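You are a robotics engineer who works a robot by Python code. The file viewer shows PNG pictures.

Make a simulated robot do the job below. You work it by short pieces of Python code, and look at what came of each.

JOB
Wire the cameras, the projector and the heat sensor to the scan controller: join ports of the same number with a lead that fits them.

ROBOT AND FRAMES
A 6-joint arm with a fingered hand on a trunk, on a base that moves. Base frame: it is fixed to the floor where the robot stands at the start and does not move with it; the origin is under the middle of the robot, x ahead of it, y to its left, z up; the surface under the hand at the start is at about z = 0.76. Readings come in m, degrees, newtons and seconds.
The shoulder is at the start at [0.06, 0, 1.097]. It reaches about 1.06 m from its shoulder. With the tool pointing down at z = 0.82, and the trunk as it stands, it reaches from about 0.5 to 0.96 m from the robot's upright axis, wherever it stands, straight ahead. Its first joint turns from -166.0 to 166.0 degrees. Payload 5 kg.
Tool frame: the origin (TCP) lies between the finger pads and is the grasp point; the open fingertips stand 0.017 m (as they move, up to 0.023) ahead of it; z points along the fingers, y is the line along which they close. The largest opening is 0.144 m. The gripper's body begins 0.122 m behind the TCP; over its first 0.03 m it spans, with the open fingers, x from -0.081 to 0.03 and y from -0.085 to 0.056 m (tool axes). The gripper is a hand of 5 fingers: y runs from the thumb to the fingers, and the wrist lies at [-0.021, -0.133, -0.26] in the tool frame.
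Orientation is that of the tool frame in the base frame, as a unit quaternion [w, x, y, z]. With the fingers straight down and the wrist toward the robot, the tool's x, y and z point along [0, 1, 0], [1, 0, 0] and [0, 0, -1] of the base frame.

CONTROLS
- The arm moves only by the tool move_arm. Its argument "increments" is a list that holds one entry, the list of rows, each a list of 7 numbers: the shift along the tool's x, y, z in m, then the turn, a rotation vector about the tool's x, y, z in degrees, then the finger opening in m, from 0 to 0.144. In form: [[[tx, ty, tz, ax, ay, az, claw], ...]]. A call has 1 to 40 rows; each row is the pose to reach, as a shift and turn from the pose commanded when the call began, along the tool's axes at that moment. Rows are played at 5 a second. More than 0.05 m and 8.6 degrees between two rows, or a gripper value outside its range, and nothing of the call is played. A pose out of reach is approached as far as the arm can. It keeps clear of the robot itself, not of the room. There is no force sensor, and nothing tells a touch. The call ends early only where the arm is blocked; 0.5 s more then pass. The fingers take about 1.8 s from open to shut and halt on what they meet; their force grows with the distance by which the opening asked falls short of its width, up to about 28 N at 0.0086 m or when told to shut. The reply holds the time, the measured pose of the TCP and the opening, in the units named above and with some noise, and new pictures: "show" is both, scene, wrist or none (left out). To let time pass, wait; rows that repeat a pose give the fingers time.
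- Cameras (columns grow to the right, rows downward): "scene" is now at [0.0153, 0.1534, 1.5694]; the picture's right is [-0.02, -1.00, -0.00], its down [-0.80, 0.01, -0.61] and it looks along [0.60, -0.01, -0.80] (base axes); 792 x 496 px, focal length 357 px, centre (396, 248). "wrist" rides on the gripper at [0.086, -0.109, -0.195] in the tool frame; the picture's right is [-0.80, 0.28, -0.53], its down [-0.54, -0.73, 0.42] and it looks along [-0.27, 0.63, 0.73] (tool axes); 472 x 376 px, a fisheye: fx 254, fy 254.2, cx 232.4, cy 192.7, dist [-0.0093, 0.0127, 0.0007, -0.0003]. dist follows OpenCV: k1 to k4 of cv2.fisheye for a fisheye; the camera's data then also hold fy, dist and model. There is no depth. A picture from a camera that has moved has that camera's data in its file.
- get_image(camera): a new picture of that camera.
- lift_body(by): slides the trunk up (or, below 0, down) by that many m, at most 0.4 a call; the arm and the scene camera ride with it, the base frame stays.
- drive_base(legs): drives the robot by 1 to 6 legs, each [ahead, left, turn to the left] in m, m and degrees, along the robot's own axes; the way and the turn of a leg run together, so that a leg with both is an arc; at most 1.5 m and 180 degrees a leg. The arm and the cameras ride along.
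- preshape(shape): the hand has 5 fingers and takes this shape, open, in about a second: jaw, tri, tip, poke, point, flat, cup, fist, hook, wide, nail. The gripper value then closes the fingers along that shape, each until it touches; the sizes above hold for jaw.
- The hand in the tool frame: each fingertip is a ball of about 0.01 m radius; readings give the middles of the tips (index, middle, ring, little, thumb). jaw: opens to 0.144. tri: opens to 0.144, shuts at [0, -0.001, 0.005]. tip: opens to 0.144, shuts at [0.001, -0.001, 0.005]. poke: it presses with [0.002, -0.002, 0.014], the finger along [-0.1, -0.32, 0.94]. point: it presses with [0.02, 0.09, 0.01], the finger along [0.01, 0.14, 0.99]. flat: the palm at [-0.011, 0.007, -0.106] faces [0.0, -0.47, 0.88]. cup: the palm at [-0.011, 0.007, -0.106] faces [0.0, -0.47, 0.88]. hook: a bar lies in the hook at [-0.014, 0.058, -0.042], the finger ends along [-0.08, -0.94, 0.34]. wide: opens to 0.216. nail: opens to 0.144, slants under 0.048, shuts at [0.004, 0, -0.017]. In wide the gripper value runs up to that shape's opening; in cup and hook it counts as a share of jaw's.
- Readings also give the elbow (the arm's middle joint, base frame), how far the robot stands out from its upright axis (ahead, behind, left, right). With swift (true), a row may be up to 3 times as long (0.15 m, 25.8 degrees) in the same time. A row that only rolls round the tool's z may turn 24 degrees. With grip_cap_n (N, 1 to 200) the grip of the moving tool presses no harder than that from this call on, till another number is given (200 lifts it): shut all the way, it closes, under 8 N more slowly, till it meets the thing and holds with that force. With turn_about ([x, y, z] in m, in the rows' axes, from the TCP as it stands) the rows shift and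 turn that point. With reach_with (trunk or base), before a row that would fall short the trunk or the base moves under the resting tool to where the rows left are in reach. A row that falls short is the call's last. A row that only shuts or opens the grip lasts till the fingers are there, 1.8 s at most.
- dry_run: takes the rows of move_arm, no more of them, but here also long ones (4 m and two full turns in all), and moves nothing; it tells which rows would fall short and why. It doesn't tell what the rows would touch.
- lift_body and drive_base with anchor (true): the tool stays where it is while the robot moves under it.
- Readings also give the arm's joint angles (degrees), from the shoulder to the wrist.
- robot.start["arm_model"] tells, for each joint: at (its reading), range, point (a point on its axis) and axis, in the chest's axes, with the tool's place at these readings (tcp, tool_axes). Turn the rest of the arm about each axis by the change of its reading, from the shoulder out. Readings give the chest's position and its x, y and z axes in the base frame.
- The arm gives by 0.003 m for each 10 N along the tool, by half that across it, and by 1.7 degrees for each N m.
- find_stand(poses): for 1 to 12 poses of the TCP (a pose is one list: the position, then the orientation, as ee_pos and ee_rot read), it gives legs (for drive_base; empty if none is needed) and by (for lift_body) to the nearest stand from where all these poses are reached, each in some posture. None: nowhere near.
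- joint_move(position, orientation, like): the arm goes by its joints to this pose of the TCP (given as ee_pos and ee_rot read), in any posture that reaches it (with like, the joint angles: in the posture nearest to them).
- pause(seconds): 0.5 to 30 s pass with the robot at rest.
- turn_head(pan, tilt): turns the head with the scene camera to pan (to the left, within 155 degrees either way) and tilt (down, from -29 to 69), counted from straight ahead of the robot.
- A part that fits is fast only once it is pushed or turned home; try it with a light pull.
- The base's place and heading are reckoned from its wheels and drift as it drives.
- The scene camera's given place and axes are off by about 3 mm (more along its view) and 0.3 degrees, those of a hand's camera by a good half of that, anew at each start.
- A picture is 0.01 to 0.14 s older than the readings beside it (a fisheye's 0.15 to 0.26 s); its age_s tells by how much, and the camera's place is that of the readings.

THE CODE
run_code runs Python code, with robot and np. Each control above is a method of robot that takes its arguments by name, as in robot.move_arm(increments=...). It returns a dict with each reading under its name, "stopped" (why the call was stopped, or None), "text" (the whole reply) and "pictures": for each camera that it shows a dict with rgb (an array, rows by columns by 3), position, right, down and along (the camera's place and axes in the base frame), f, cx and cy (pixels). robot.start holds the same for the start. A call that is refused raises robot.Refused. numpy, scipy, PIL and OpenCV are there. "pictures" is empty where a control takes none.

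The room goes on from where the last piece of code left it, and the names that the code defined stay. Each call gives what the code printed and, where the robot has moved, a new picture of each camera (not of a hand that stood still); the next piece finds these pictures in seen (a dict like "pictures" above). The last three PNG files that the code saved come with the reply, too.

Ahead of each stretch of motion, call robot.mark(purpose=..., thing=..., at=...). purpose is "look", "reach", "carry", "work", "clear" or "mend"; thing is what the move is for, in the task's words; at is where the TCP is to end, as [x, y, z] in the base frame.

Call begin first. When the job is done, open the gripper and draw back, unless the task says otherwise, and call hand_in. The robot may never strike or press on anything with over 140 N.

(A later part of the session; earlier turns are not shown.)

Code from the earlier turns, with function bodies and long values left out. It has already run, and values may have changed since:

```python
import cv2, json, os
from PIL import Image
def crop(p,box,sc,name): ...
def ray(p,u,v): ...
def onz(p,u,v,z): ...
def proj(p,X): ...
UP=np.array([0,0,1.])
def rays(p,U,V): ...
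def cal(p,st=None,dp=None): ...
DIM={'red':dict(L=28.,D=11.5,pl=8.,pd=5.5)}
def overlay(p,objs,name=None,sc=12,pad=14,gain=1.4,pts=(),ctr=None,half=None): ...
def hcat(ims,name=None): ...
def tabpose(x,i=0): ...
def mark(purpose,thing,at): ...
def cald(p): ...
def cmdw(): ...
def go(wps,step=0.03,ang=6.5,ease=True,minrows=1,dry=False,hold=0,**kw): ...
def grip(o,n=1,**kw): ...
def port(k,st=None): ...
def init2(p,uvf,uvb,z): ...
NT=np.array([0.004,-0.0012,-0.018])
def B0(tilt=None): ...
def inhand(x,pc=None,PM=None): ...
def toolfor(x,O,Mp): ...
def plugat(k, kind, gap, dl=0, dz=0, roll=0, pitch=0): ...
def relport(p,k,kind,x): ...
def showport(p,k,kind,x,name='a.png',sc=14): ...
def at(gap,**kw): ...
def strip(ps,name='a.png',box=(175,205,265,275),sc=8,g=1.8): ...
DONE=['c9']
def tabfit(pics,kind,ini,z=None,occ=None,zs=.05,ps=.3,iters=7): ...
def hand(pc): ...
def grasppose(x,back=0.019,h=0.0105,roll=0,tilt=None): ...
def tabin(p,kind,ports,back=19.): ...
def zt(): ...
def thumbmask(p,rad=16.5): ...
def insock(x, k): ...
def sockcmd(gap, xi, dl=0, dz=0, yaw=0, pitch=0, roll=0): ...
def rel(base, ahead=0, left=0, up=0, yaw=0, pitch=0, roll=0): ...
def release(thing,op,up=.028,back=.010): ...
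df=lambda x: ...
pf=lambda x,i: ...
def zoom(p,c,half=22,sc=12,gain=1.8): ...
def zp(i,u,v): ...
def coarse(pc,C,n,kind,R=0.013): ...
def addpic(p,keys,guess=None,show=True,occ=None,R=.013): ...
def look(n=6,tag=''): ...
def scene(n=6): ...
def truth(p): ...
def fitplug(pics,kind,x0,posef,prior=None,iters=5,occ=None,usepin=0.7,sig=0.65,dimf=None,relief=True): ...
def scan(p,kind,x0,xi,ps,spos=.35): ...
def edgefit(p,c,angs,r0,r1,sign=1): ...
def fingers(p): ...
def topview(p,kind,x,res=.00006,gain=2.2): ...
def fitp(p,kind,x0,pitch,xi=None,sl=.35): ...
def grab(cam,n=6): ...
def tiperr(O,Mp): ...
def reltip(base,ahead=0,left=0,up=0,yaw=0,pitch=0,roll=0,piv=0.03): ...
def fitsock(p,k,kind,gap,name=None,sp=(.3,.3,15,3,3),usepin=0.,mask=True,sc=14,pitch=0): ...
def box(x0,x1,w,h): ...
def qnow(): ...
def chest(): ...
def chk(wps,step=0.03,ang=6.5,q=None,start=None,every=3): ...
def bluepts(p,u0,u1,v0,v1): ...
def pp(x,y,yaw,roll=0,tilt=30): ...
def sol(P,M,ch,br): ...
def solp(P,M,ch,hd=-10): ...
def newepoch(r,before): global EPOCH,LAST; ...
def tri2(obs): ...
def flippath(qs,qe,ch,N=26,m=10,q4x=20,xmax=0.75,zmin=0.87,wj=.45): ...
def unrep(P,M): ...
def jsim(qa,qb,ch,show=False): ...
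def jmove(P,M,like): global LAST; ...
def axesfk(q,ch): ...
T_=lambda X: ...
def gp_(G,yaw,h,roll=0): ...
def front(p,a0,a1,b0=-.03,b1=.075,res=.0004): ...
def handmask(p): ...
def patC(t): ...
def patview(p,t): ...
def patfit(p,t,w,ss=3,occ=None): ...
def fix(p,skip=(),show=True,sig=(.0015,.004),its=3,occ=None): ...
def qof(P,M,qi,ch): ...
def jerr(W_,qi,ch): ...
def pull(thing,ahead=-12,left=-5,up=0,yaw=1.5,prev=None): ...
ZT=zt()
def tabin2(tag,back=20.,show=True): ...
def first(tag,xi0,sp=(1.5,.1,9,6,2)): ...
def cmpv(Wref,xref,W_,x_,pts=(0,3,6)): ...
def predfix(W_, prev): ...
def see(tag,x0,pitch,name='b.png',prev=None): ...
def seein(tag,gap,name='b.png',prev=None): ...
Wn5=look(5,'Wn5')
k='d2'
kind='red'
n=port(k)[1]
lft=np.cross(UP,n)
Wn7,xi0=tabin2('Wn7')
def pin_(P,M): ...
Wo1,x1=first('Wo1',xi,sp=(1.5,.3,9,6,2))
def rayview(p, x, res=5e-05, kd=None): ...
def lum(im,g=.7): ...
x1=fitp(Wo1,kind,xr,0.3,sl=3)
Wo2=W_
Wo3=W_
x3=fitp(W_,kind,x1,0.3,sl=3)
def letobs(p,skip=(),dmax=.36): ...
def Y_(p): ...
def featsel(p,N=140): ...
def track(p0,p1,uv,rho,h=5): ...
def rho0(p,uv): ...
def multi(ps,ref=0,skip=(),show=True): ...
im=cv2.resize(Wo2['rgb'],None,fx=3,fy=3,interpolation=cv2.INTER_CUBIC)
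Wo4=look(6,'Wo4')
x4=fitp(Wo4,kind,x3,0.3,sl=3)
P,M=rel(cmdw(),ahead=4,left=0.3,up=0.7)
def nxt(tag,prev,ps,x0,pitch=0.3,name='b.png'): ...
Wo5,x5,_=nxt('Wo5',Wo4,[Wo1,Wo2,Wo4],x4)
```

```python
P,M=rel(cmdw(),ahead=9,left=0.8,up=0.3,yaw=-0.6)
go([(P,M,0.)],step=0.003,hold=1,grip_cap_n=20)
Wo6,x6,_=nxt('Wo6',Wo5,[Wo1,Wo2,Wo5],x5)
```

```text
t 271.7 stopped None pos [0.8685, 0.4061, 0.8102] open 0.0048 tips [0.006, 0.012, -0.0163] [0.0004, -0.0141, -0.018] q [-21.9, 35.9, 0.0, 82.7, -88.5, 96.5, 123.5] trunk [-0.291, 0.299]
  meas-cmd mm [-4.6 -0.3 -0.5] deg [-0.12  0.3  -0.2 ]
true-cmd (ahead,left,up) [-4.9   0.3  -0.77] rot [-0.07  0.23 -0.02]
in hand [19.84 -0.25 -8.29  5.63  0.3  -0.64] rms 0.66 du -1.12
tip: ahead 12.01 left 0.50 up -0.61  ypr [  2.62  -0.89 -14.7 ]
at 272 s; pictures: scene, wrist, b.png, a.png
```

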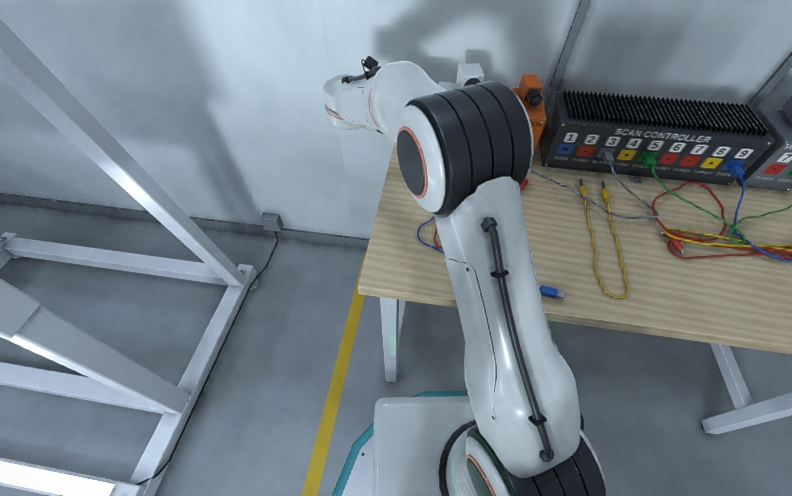

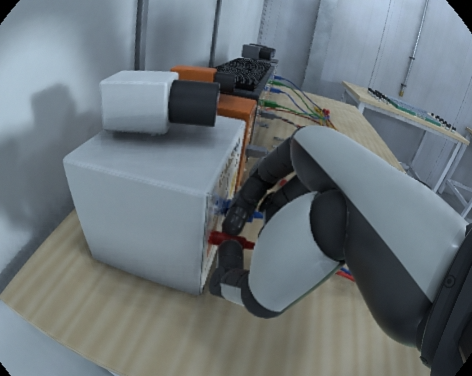

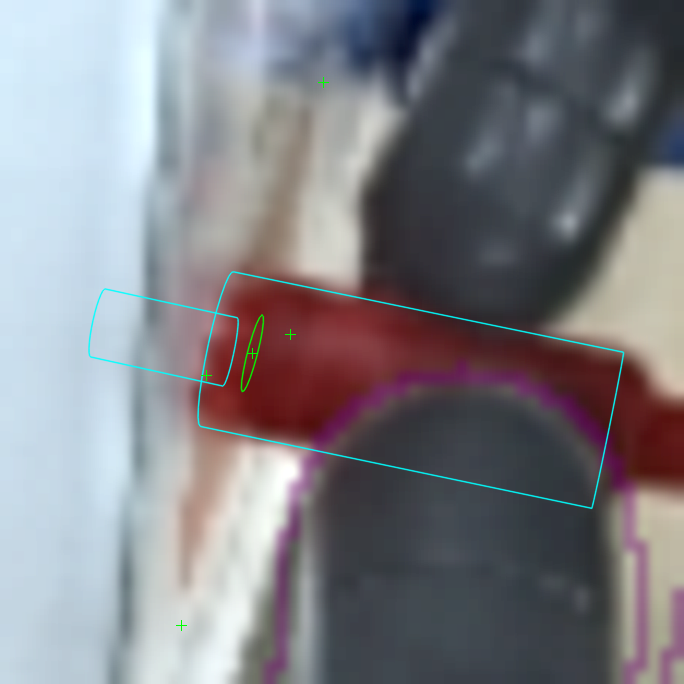

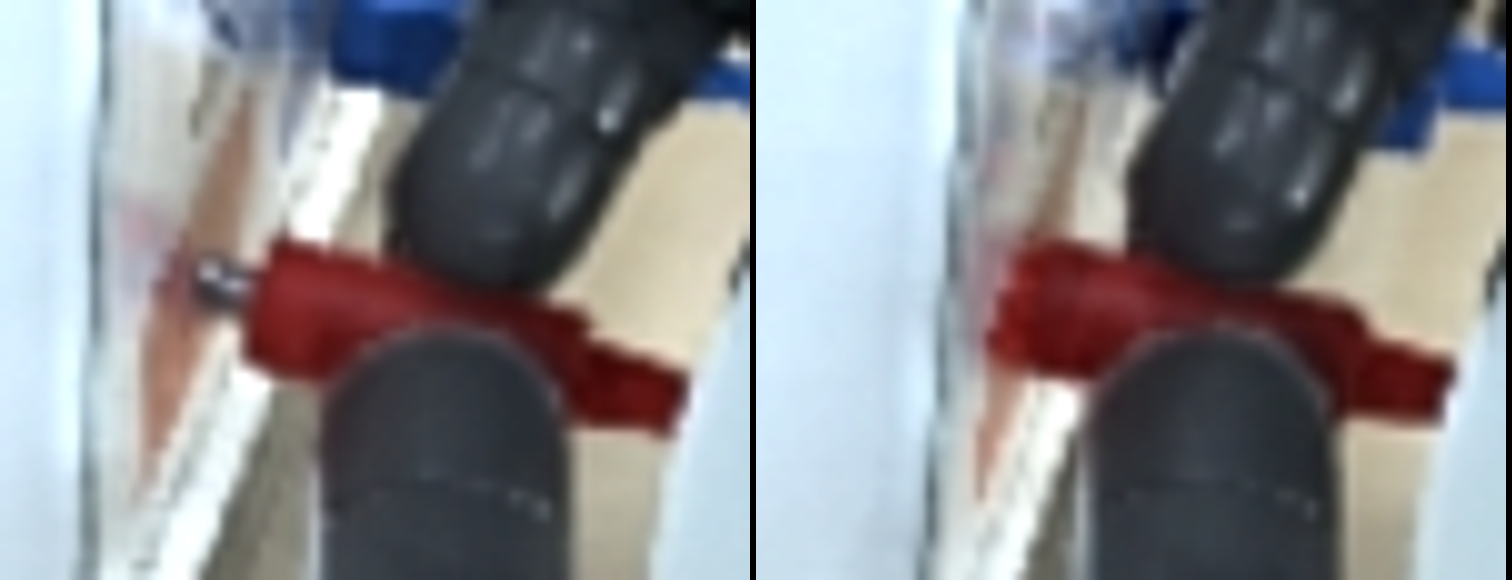

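```python
def nxtin(tag,prev,ps,gap,name='b.png'):
    W_=look(6,tag); W_['dp']=np.zeros(6); predfix(W_,prev); multi(ps+[W_],ref=min(1,len(ps)-1),skip=['P'+k] if k!='d2' else [],show=False); truth(W_)
    x,im=fitsock(W_,k,kind,gap,None,sc=11); s=strip([prev,W_],None,box=(185,207,260,265),sc=7); hcat([np.array(s),im],name); return W_,x
fitsock(Wo6,k,kind,0.2)
P,M=rel(cmdw(),ahead=2.5,left=1.6,up=0.3,yaw=-0.6)
go([(P,M,0.)],step=0.003,hold=1,grip_cap_n=20)
Wo7,s7=nxtin('Wo7',Wo6,[Wo1,Wo2,Wo6],0.2,'a.png')
P,M=rel(cmdw(),ahead=-10,left=-2,up=0,yaw=1.2); mark('work','red plug in camera port 2',P)
go([(P,M,0.0)],step=0.006,grip_cap_n=3)
Wo8,s8=nxtin('Wo8',Wo7,[Wo1,Wo2,Wo7],0.2,'b.png')
```

```text
socket: gap,left,up,ypr [-1.22  0.19 -0.04 -2.09 -5.31 -1.63] | hole-pinch line yaw 1.9 pitch -5.1 dist 17.1 | in hand [18.3  0.9 -6.2  2.1 -5.1 12.5] du -1.1
t 272.3 stopped None pos [0.8703, 0.4072, 0.8102] open 0.0047 tips [0.006, 0.012, -0.0163] [0.0018, -0.0134, -0.0186] q [-21.9, 36.8, 0.0, 81.2, -88.6, 97.7, 122.8] trunk [-0.291, 0.299]
  meas-cmd mm [-5.5 -0.3 -0.8] deg [ 0.04  0.17 -0.26]
true-cmd (ahead,left,up) [-6.46 -1.11 -1.08] rot [-0.09  0.32 -0.11]
socket: gap,left,up,ypr [-0.73  0.08 -0.02 -3.1  -5.25 -0.97] | hole-pinch line yaw 1.3 pitch -5.4 dist 16.2 | in hand [16.9  0.9 -6.3  1.8 -5.1 13.2] du -3.5
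t 273.1 stopped None pos [0.8675, 0.4083, 0.8095] open 0.0041 tips [0.0058, 0.0116, -0.0164] [0.0045, -0.0158, -0.0176] q [-22.0, 35.3, 0.0, 83.6, -88.6, 96.0, 123.9] trunk [-0.291, 0.299]
  meas-cmd mm [ 1.7  1.  -1.5] deg [-0.3   0.18 -0.11]
true-cmd (ahead,left,up) [ 1.21  0.94 -0.58] rot [-0.18  0.25 -0.08]
socket: gap,left,up,ypr [-0.31  0.17 -0.07 -8.16 -6.16 -0.87] | hole-pinch line yaw 1.1 pitch -6.2 dist 18.5 | in hand [18.9  2.7 -5.9 -4.1 -7.6 13.4] du -7.5
at 273 s; pictures: scene, wrist, a.png, b.png
```

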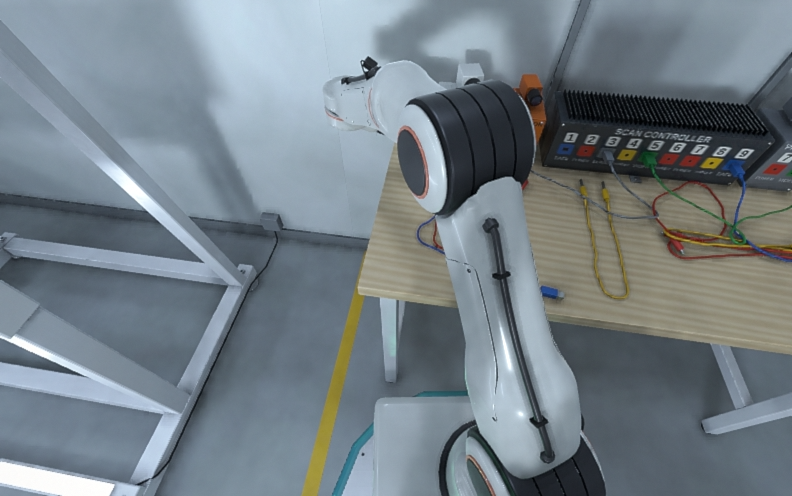

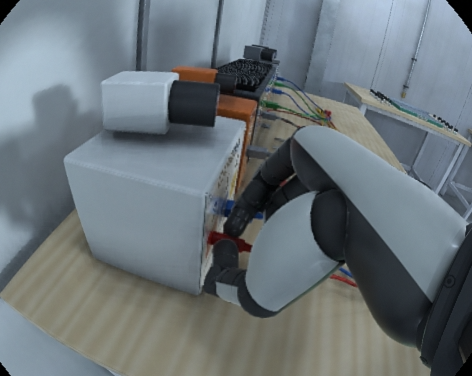

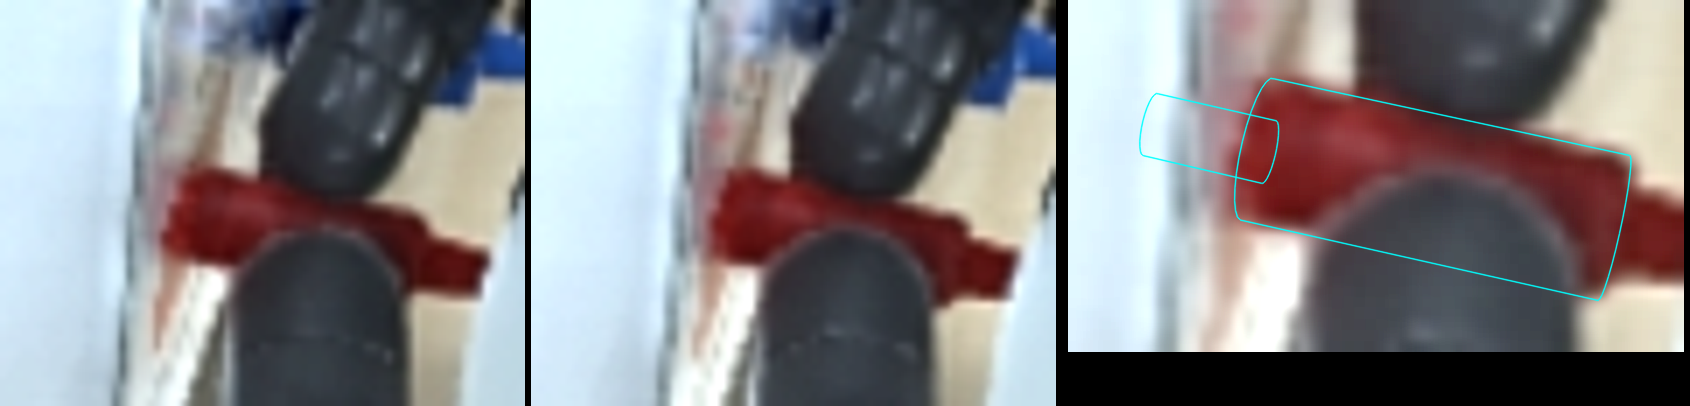

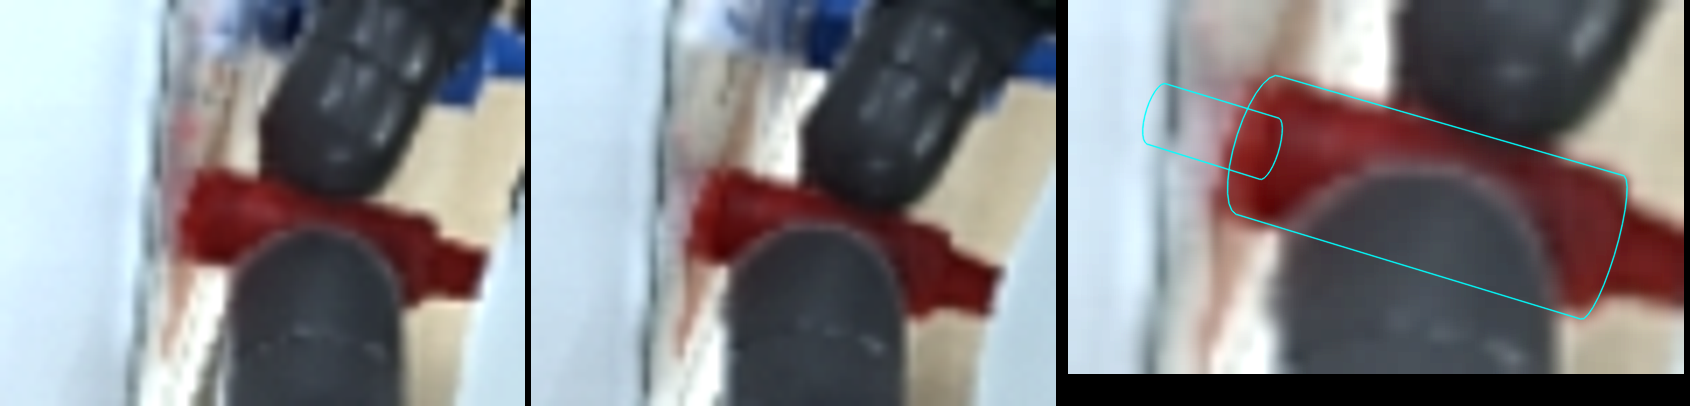

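```python
DONE.append('d2')
S=scene(6); s=cal(S)
crop(S,(400,130,760,330),5,'a.png')
print(onz(s,523,184,ZT+.006), onz(s,540,290,ZT+.006), onz(s,558,294,ZT+.006))
```

```text
[0.76698989 0.21927791 0.76582337] [0.47916032 0.25394831 0.76582337] [0.47002923 0.22245496 0.76582337]
at 273 s; pictures: a.png
```

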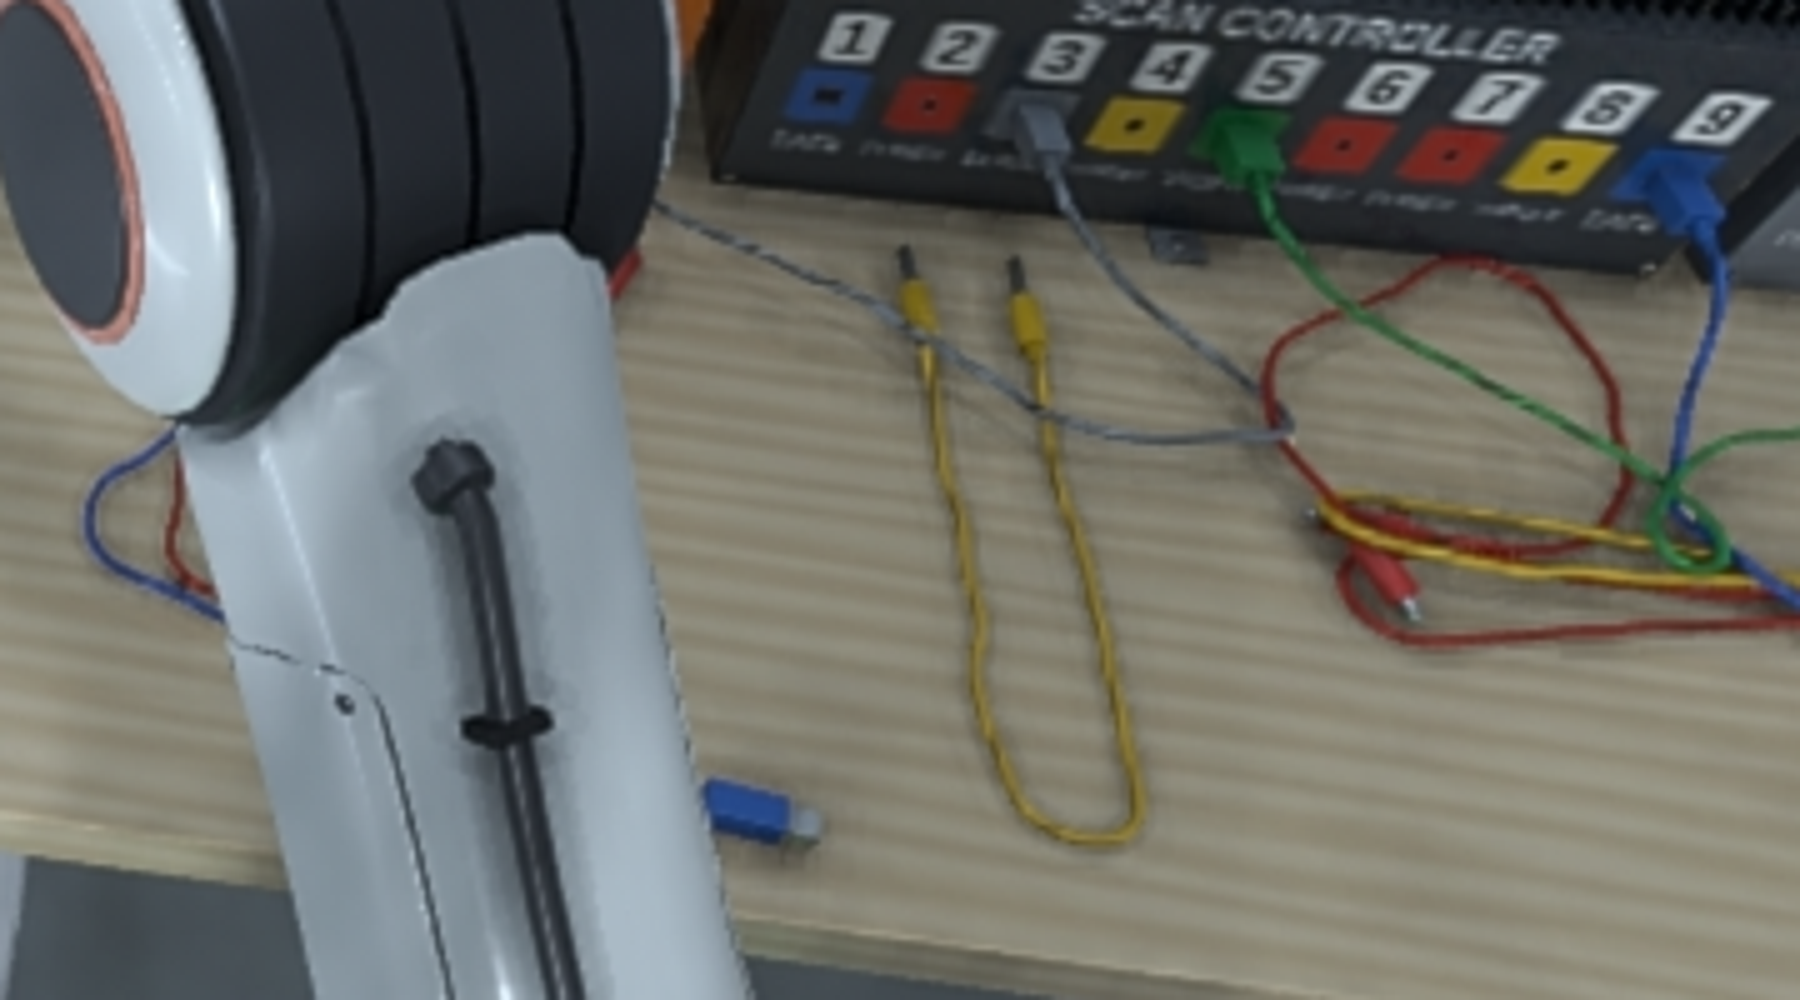

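```python
P,M=cmdw(); Q=P+(UP*.97+lft*.2)*.028-n*.012
mark('clear','red plug in camera port 2',Q); go([(P,M,0.018)],grip_cap_n=200)
wB=gp_([0.805,0.37],-15,0.105,roll=-8); wC=gp_([0.755,0.29],-27,0.085,roll=-2); wD=gp_([0.728,0.246],-35,0.042)
wps=[(Q,M,0.018,0.014),(*wB,0.018),(*wC,0.018),(*wD,0.018)]
q=chk(wps,step=0.026,every=4)
mark('reach','red plug (2), other end',gp_([0.759,0.222],-36,0.0105)[0])
go(wps,step=0.026)
Wp1=look(6,'Wp1'); Wp1['dp']=np.zeros(6); fix(Wp1); truth(Wp1); crop(Wp1,(130,150,300,300),8,'a.png')
```

```text
t 274.6 stopped None pos [0.8661, 0.4067, 0.8105] open 0.0178 tips [0.0026, 0.0195, -0.0154] [0.0038, -0.0199, -0.0173] q [-22.1, 35.2, 0.0, 83.8, -88.6, 96.0, 124.0] trunk [-0.291, 0.299]
  meas-cmd mm [ 0.3 -0.6 -0.5] deg [-0.29  0.13 -0.23]
0 [0.862 0.404 0.818] [-22.  35.   0.  84. -88.  96. 123.] 
4 [0.815 0.372 0.847] [-20.  23.   0.  94. -83.  92. 125.] 
8 [0.762 0.291 0.83 ] [-11.  17.   0. 103. -76.  88. 133.] 
12 [0.732 0.242 0.784] [ -6.  18.   0. 108. -73.  84. 141.] 
rows 13 max joint step 5.2
t 278.3 stopped None pos [0.7367, 0.2498, 0.7845] open 0.0177 tips [0.0026, 0.0195, -0.0154] [0.0031, -0.0196, -0.0168] q [-6.6, 18.3, 0.0, 107.4, -73.8, 84.4, 141.4] trunk [-0.291, 0.299]
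  meas-cmd mm [1.5 0.9 0.3] deg [-0.25  0.05  0.03]
fix Wp1 9 dp [0.54 0.17 1.39] [-0.05 -0.03 -0.01] pinch sd [0.06 0.04 0.13] px rms 0.01 []
true-cmd (ahead,left,up) [ 0.53 -0.3   0.24] rot [-0.19 -0.15  0.07]
at 278 s; pictures: scene, wrist, a.png
```

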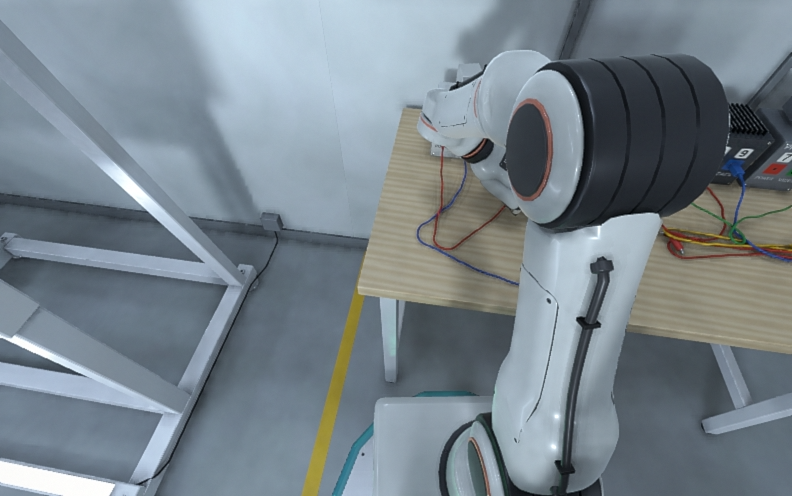

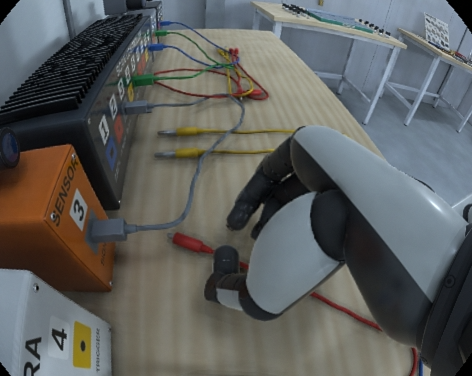

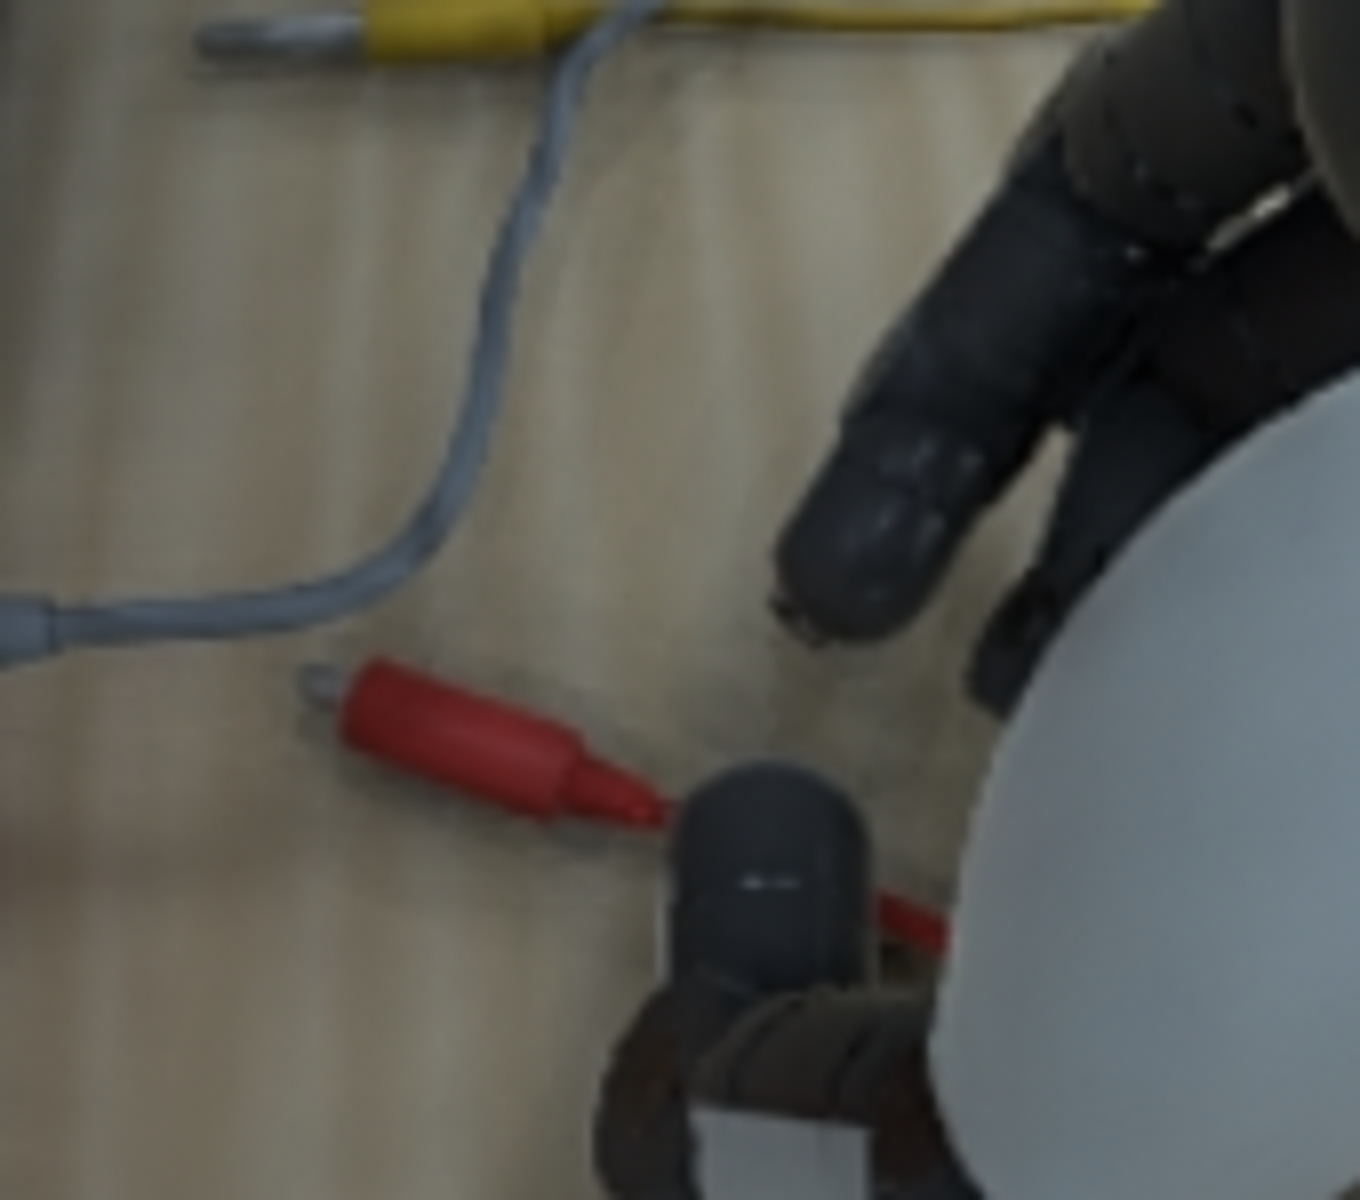

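```python
w=cald(Wp1)
ia,L_=init2(w,(130+362/8,150+703/8),(130+565/8,150+780/8),ZT+.006); xa=tabfit([w],'red',ia,occ=[thumbmask(Wp1)])
O,Mp=tabpose(xa); G=O-Mp[:,0]*.02; print('pinch',G)
w5=cald(Wn5); g5=np.array([(196,129),(210,134),(225,141),(238,144),(250,141),(265,134),(280,126),(297,122),(315,119)],float)
g5=np.vstack([np.linspace(a,b,20) for a,b in zip(g5[:-1],g5[1:])])
for uv in [(137,228),(152,227),(167,225),(179,221),(186,213),(190,200),(192,187),(197,173),(201,160)]:
    d=ray(w,*uv); ts=np.arange(.12,.45,.001); X=w['position']+d/np.linalg.norm(d)*ts[:,None]; q=proj(w5,X); e=np.linalg.norm(q[:,None]-g5[None],axis=-1).min(1); e[(X[:,2]<ZT)|(X[:,2]>.825)]=99; i=e.argmin(); print(X[i].round(3),round(e[i],1),'rel pinch',((X[i]-G)@Mp*1e3).round(0))
for a,b,c in [((154.5,155.5),(175.5,154),(197.5,153.5)),((158,133.5),(176,131.5),(195,131))]:
    A,B,C=[onz(w,*p,ZT+.0065) for p in (a,b,c)]; print(A.round(4),B.round(4),C.round(4),np.linalg.norm(A-B),np.linalg.norm(B-C))
crop(Wp1,(145,118,235,168),16,'a.png')
```

```text
red table pose [776.82 211.42 765.83 -37.73  -0.13] sd [0.07 0.07 0.05 0.25 0.31] rms 0.46
pinch [0.7609987  0.22366118 0.76586915]
[0.806 0.225 0.817] 0.3 rel pinch [35. 29. 51.]
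[0.793 0.227 0.816] 0.3 rel pinch [24. 22. 50.]
[0.781 0.224 0.81 ] 0.2 rel pinch [15. 12. 44.]
[0.77  0.221 0.808] 0.0 rel pinch [ 8.  3. 42.]
[0.762 0.214 0.807] 0.2 rel pinch [ 6. -7. 41.]
[0.754 0.195 0.801] 0.1 rel pinch [ 12. -27.  35.]
[0.748 0.172 0.792] 0.2 rel pinch [ 21. -49.  26.]
[0.737 0.152 0.79 ] 0.3 rel pinch [ 25. -71.  24.]
[0.726 0.122 0.781] 0.1 rel pinch [  34. -102.   15.]
[0.7819 0.081  0.7663] [0.7534 0.0862 0.7663] [0.7243 0.0934 0.7663] 0.028999081936408377 0.029940470310858173
[0.7718 0.0325 0.7663] [0.7446 0.0357 0.7663] [0.7168 0.0425 0.7663] 0.0273948087303566 0.028690803484131226
at 278 s; pictures: a.png
```

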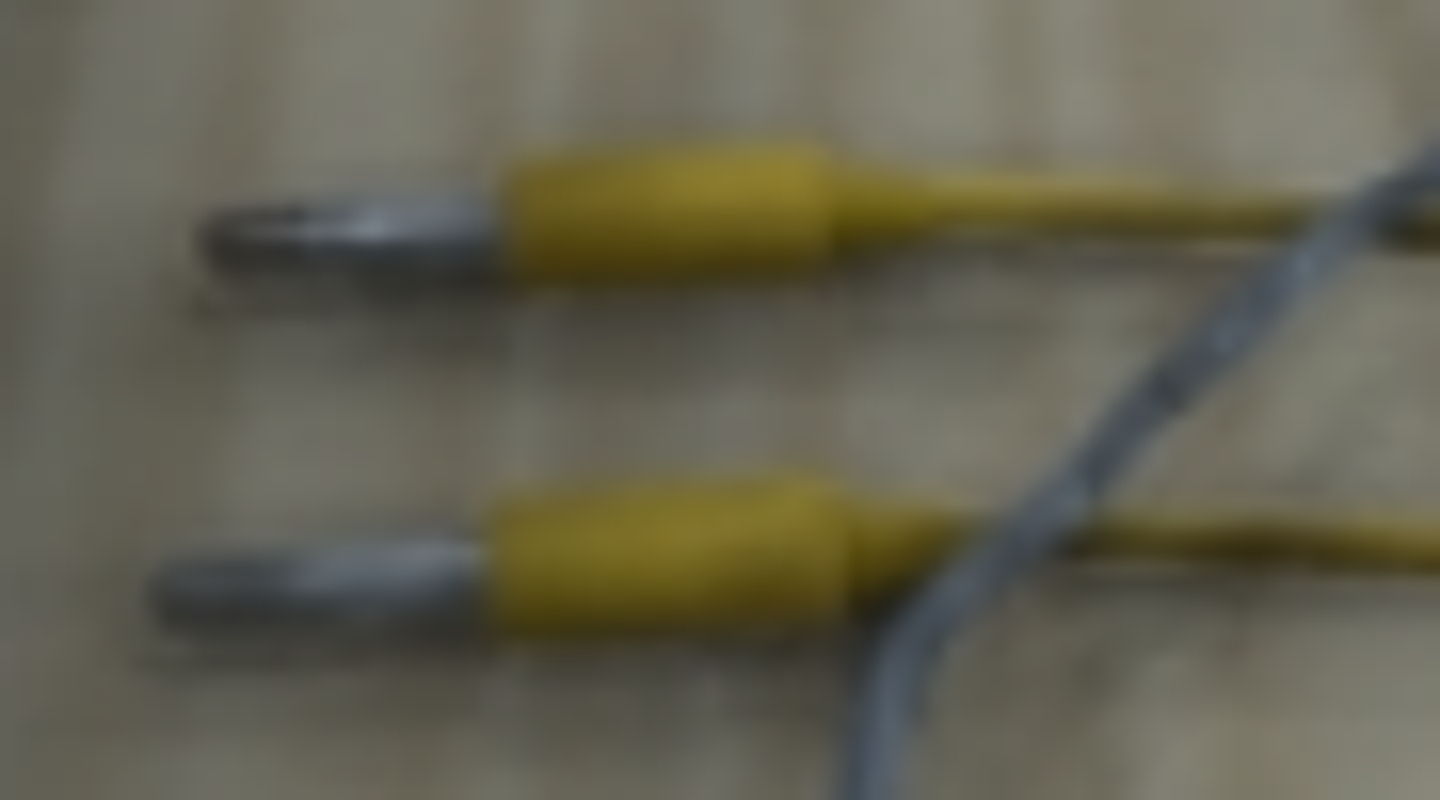

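```python
DIM['yellow'].update(L=30.,D=12.2,pl=29.5,pd=6.3)
k='c2'; kind='red'; n=port(k)[1]; lft=np.cross(UP,n)
wA=grasppose(xa,back=0.028,h=0.023); P1,M1=grasppose(xa,back=0.0215,h=0.0100)
go([(*wA,0.018),(P1,M1,0.018,0.007)],step=0.016)
grip(0.0,grip_cap_n=13)
Wp2,xi0=tabin2('Wp2',back=21.)
```

```text
t 280.2 stopped None pos [0.7674, 0.2277, 0.7548] open 0.0188 tips [0.0037, 0.0207, -0.0159] [0.0033, -0.0204, -0.0184] q [-4.0, 26.1, 0.0, 100.6, -73.4, 83.5, 142.7] trunk [-0.291, 0.299]
  meas-cmd mm [0.6 0.5 2.6] deg [-0.07 -0.25 -0.15]
t 280.9 stopped None pos [0.7675, 0.2282, 0.7547] open 0.0096 tips [0.0036, 0.0138, -0.016] [0.0036, -0.0161, -0.0167] q [-4.0, 26.1, 0.0, 100.6, -73.4, 83.5, 142.7] trunk [-0.291, 0.299]
  meas-cmd mm [0.7 1.  2.5] deg [-0.07 -0.25 -0.15]
true-cmd (ahead,left,up) [0.14 0.33 1.87] rot [-0.09 -0.32 -0.15]
red table pose [777.35 210.9  765.82 -38.67   0.02] sd [0.06 0.07 0.05 0.29 0.29] rms 0.43
in hand (table) [22.24 -0.08 -5.88 -0.78 -0.31 -0.08]
du -7.67
at 281 s; pictures: scene, wrist, b.png
```

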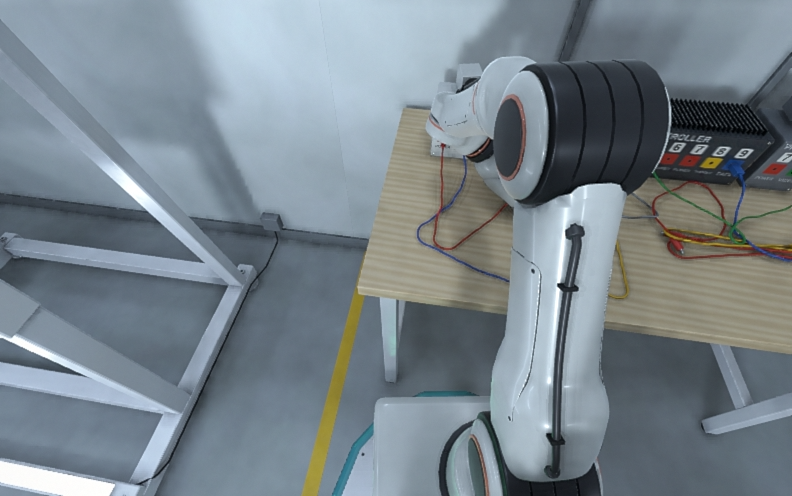

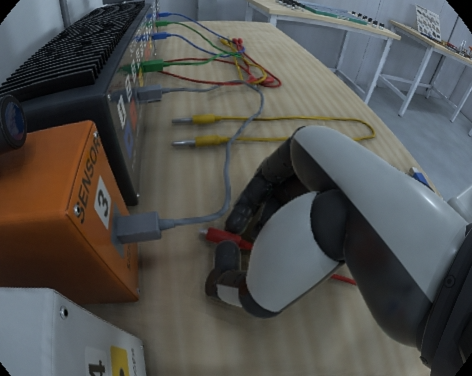

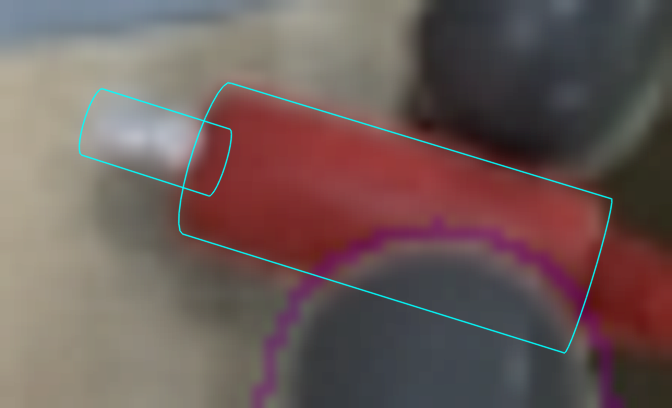

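```python
xi=xi0.copy(); xi[1]=.3; xi[2]=-8.2; xi[4]=0.3; xi[3]=0.5
RL=-13
Pt,Mt=toolfor(xi,*plugat(k,kind,0.014,roll=RL))
wA=gp_([0.745,0.236],-37,0.019); wB=gp_([0.722,0.243],-34,0.040); wC=gp_([0.720,0.205],-28,0.078,roll=-3); wD=gp_([0.742,0.125],-16,0.086,roll=-9)
wps=[(*wA,0.,0.010),(*wB,0.),(*wC,0.),(*wD,0.),(Pt,Mt,0.)]
q=chk(wps,step=0.022,every=4)
mark('carry','red plug to controller port 2',toolfor(xi,*plugat(k,kind,-0.009,roll=RL))[0])
go(wps,step=0.022)
def zround(p,D=12.):
    t=p['tips']; h=np.linalg.norm(t[0]-t[4])*500; return -np.sqrt(max((10+D/2)**2-h*h,1))
def firstr(tag,xi):
    W_=look(6,tag); W_['dp']=np.zeros(6); fix(W_); truth(W_); B=B0(); t=(W_['tips'][[0,4]]-NT)@B*1e3; z=zround(W_,DIM[kind]['D'])
    print('tips (ahead,left,up)',t.round(2).tolist(),'z from opening %.2f'%z, 'tip-line yaw %.1f'%np.degrees(np.arctan2(t[0,0]-t[1,0],t[1,1]-t[0,1])))
    for zz in (-7.3,-8.3):
        x0=xi.copy(); x0[2]=zz; x=fitp(W_,kind,x0,0.3,sl=3)
    relport(W_,k,kind,x); showport(W_,k,kind,x,'b.png',sc=12); return W_,x
Wq1,x1=firstr('Wq1',xi)
for p in (Wn7,Wo1,Wp2): t=(p['tips'][[0,4]]-NT)@B0()*1e3; print(p['tag'],t.round(2).tolist(),round(zround(p),2))
```

```text
0 [0.762 0.223 0.753] [ -4.  26.   0. 101. -73.  83. 143.] 
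4 [0.725 0.236 0.792] [ -6.  16.   0. 110. -74.  82. 140.] 
8 [0.73  0.164 0.826] [  2.  11.   0. 113. -80.  73. 132.] 
12 [0.765 0.093 0.82 ] [ 10.  15.   0. 112. -89.  59. 132.] 
14 [0.78  0.079 0.81 ] [ 12.  17.   0. 110. -92.  57. 134.] 
rows 15 max joint step 4.4
t 284.4 stopped None pos [0.7839, 0.085, 0.8107] open 0.0042 tips [0.0049, 0.0122, -0.0163] [0.0049, -0.0146, -0.018] q [11.6, 17.4, 0.0, 110.1, -91.4, 57.1, 133.6] trunk [-0.291, 0.299]
  meas-cmd mm [ 0.6 -1.2  0.7] deg [ 0.24 -0.08 -0.23]
fix Wq1 11 dp [-0.23 -0.27 -0.02] [-0.09 -0.06  0.07] pinch sd [0.06 0.12 0.14] px rms 0.02 [('Pc4', [-0.0, 0.7], np.float64(0.53)), ('Tc1', [-1.8, -1.1], np.float64(0.44))]
true-cmd (ahead,left,up) [ 0.35 -0.17 -0.16] rot [ 0.29 -0.09 -0.22]
tips (ahead,left,up) [[1.63, -13.4, -1.02], [0.78, 13.4, 0.45]] z from opening -8.70 tip-line yaw 1.8
in hand [22.76  1.37 -7.3  -3.38  0.3  -0.17] rms 0.59 du -4.80
in hand [23.08  0.89 -8.3  -3.56  0.3  -0.2 ] rms 0.64 du -4.80
tip: ahead -12.89 left -1.93 up 0.16  ypr [ -4.18   0.98 -12.82]
Wn7 [[1.19, -14.9, -1.86], [-0.15, 14.5, 0.26]] -6.19
Wo1 [[1.92, -12.9, -1.32], [-0.13, 14.3, -0.77]] -8.36
Wp2 [[0.65, -15.0, -1.93], [0.3, 14.9, -1.33]] -5.69
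at 284 s; pictures: scene, wrist, b.png
```

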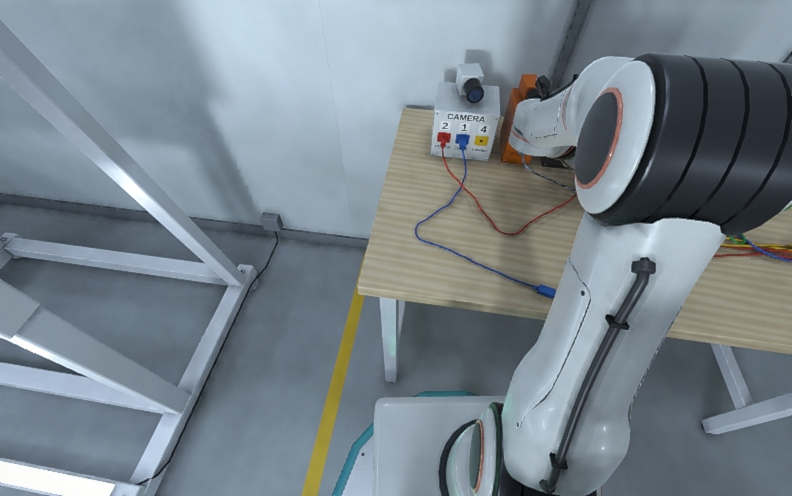

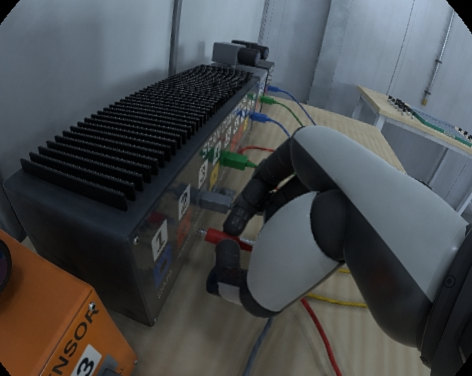

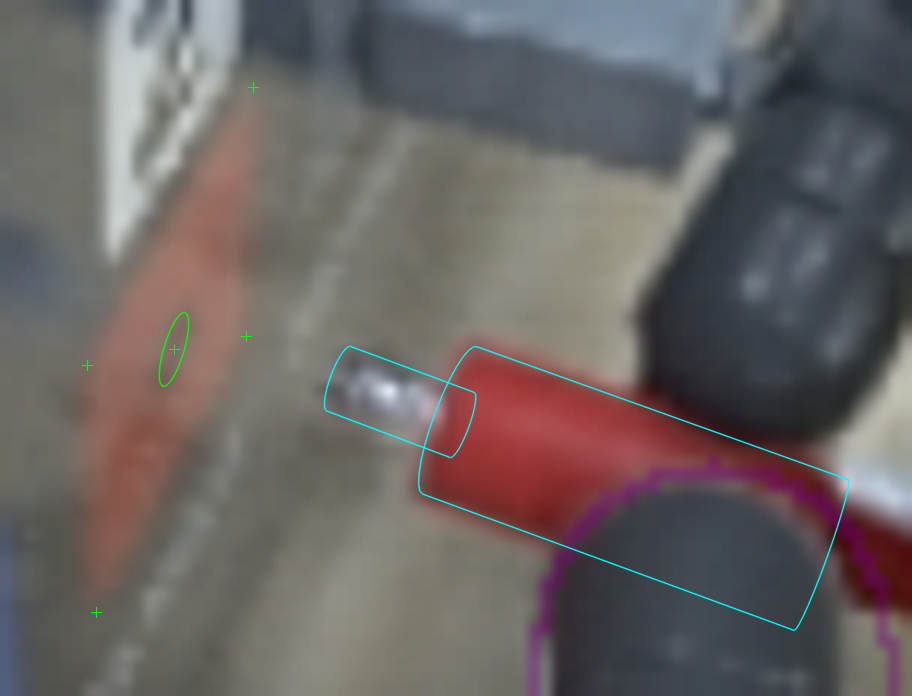

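```python
x0=x1.copy(); x0[2]=-8.9
for pt in (-3,0,3,6,9): fitp(Wq1,kind,x0,pt,sl=3)
PT=1.2
x1=fitp(Wq1,kind,x0,PT,sl=3); O,Mp=relport(Wq1,k,kind,x1); REF=(O,Mp,cmdw())
P,M=at(0.0022,roll=RL); go([(P,M,0.)],step=0.005,hold=1)
Wq2=look(6,'Wq2'); Wq2['dp']=np.zeros(6); predfix(Wq2,Wq1); multi([Wq1,Wq2],ref=1)
x2=fitp(Wq2,kind,x1,PT,sl=3); O,Mp=relport(Wq2,k,kind,x2); showport(Wq2,k,kind,x2,'b.png',sc=14)
```

```text
in hand [23.2   0.52 -8.9  -5.27 -3.   -0.31] rms 0.63 du -4.80
in hand [23.19  0.55 -8.9  -3.66  0.   -0.31] rms 0.64 du -4.80
in hand [23.26  0.51 -8.9  -1.81  3.01 -0.29] rms 0.62 du -4.80
in hand [23.35  0.55 -8.9  -0.36  6.   -0.27] rms 0.60 du -4.80
in hand [23.54  0.52 -8.9   1.41  9.   -0.27] rms 0.58 du -4.80
in hand [23.22  0.55 -8.9  -3.02  1.21 -0.31] rms 0.63 du -4.80
tip: ahead -12.74 left -1.99 up 0.08  ypr [ -3.45   1.74 -12.94]
t 285.7 stopped None pos [0.7941, 0.0851, 0.8095] open 0.0045 tips [0.0049, 0.0122, -0.0163] [0.0049, -0.0146, -0.018] q [12.5, 17.8, 0.0, 109.0, -90.5, 53.9, 130.2] trunk [-0.291, 0.299]
  meas-cmd mm [ 0.5  0.3 -1.2] deg [-0.14  0.1  -0.14]
used [98] med|e| 0.15 letter med 0.38 [11, 10]
Wq1 sd [0.06 0.12 0.14] true-cmd (ahead,left,up) [ 0.36 -0.21 -0.18] rot [ 0.21 -0.05 -0.26]
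Wq2 sd [0.06 0.12 0.14] true-cmd (ahead,left,up) [-0.33 -0.48 -0.75] rot [-0.16 -0.12 -0.19]
in hand [23.33  0.77 -8.9  -4.57  1.2  -0.37] rms 0.50 du -5.76
tip: ahead -2.80 left -1.03 up -0.39  ypr [ -1.48   0.4  -13.53]
at 286 s; pictures: scene, wrist, b.png
```

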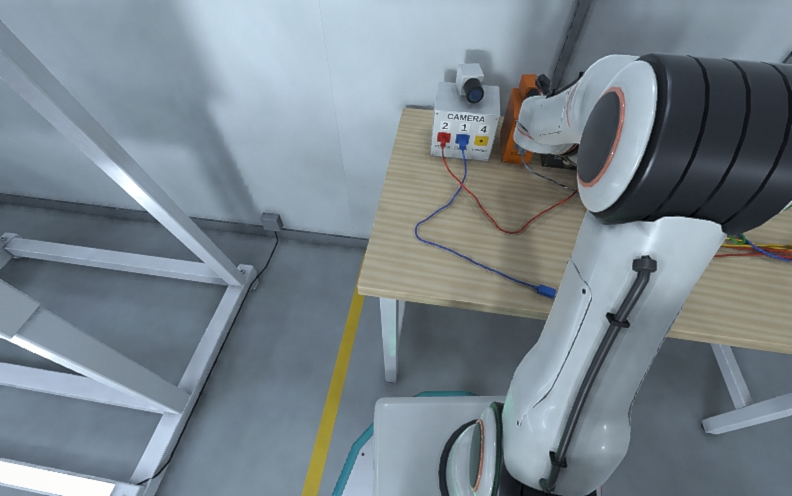

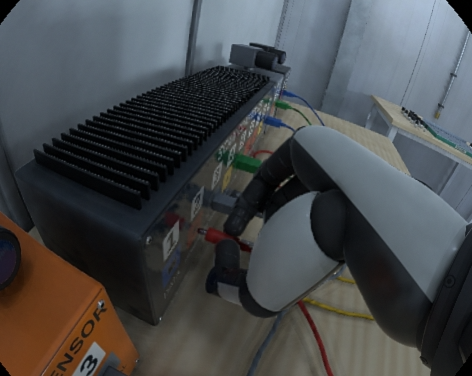

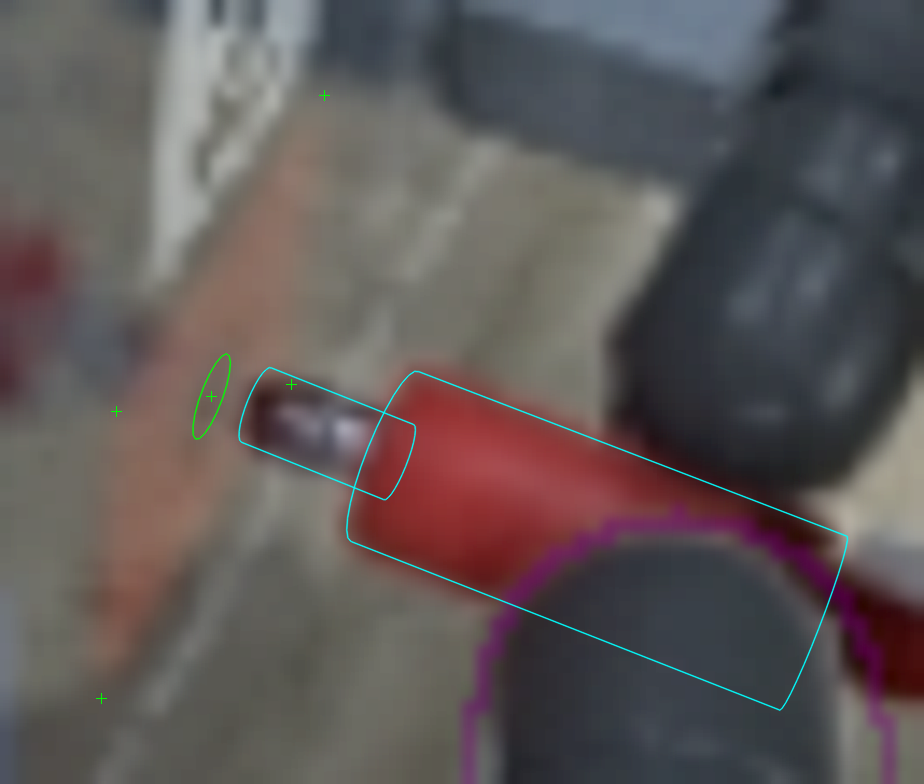

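```python
def mirview(p,xs,name='a.png',sc=14,off=0.):
    w=cald(p); C,n_=port(k); C=C+n_*off; H=np.eye(3)-2*np.outer(n_,n_); ims=[]
    for x in xs:
        O,Mp=inhand(x,w); Om=C+H@(O-C); ims.append(overlay(w,[(kind,O,Mp),(kind,Om,H@Mp)],None,sc=sc,pad=4,gain=2.4,ctr=proj(w,C),half=(42,22)))
    Image.fromarray(np.vstack(ims)).save(name)
xs=[fitp(Wq2,kind,x2,pt,sl=3) for pt in (0,7)]
mirview(Wq2,xs)
```

```text
in hand [23.35  0.77 -8.9  -5.19  0.   -0.44] rms 0.50 du -5.76
in hand [23.43  0.71 -8.9  -1.29  7.   -0.4 ] rms 0.50 du -5.76
at 286 s; pictures: a.png
```

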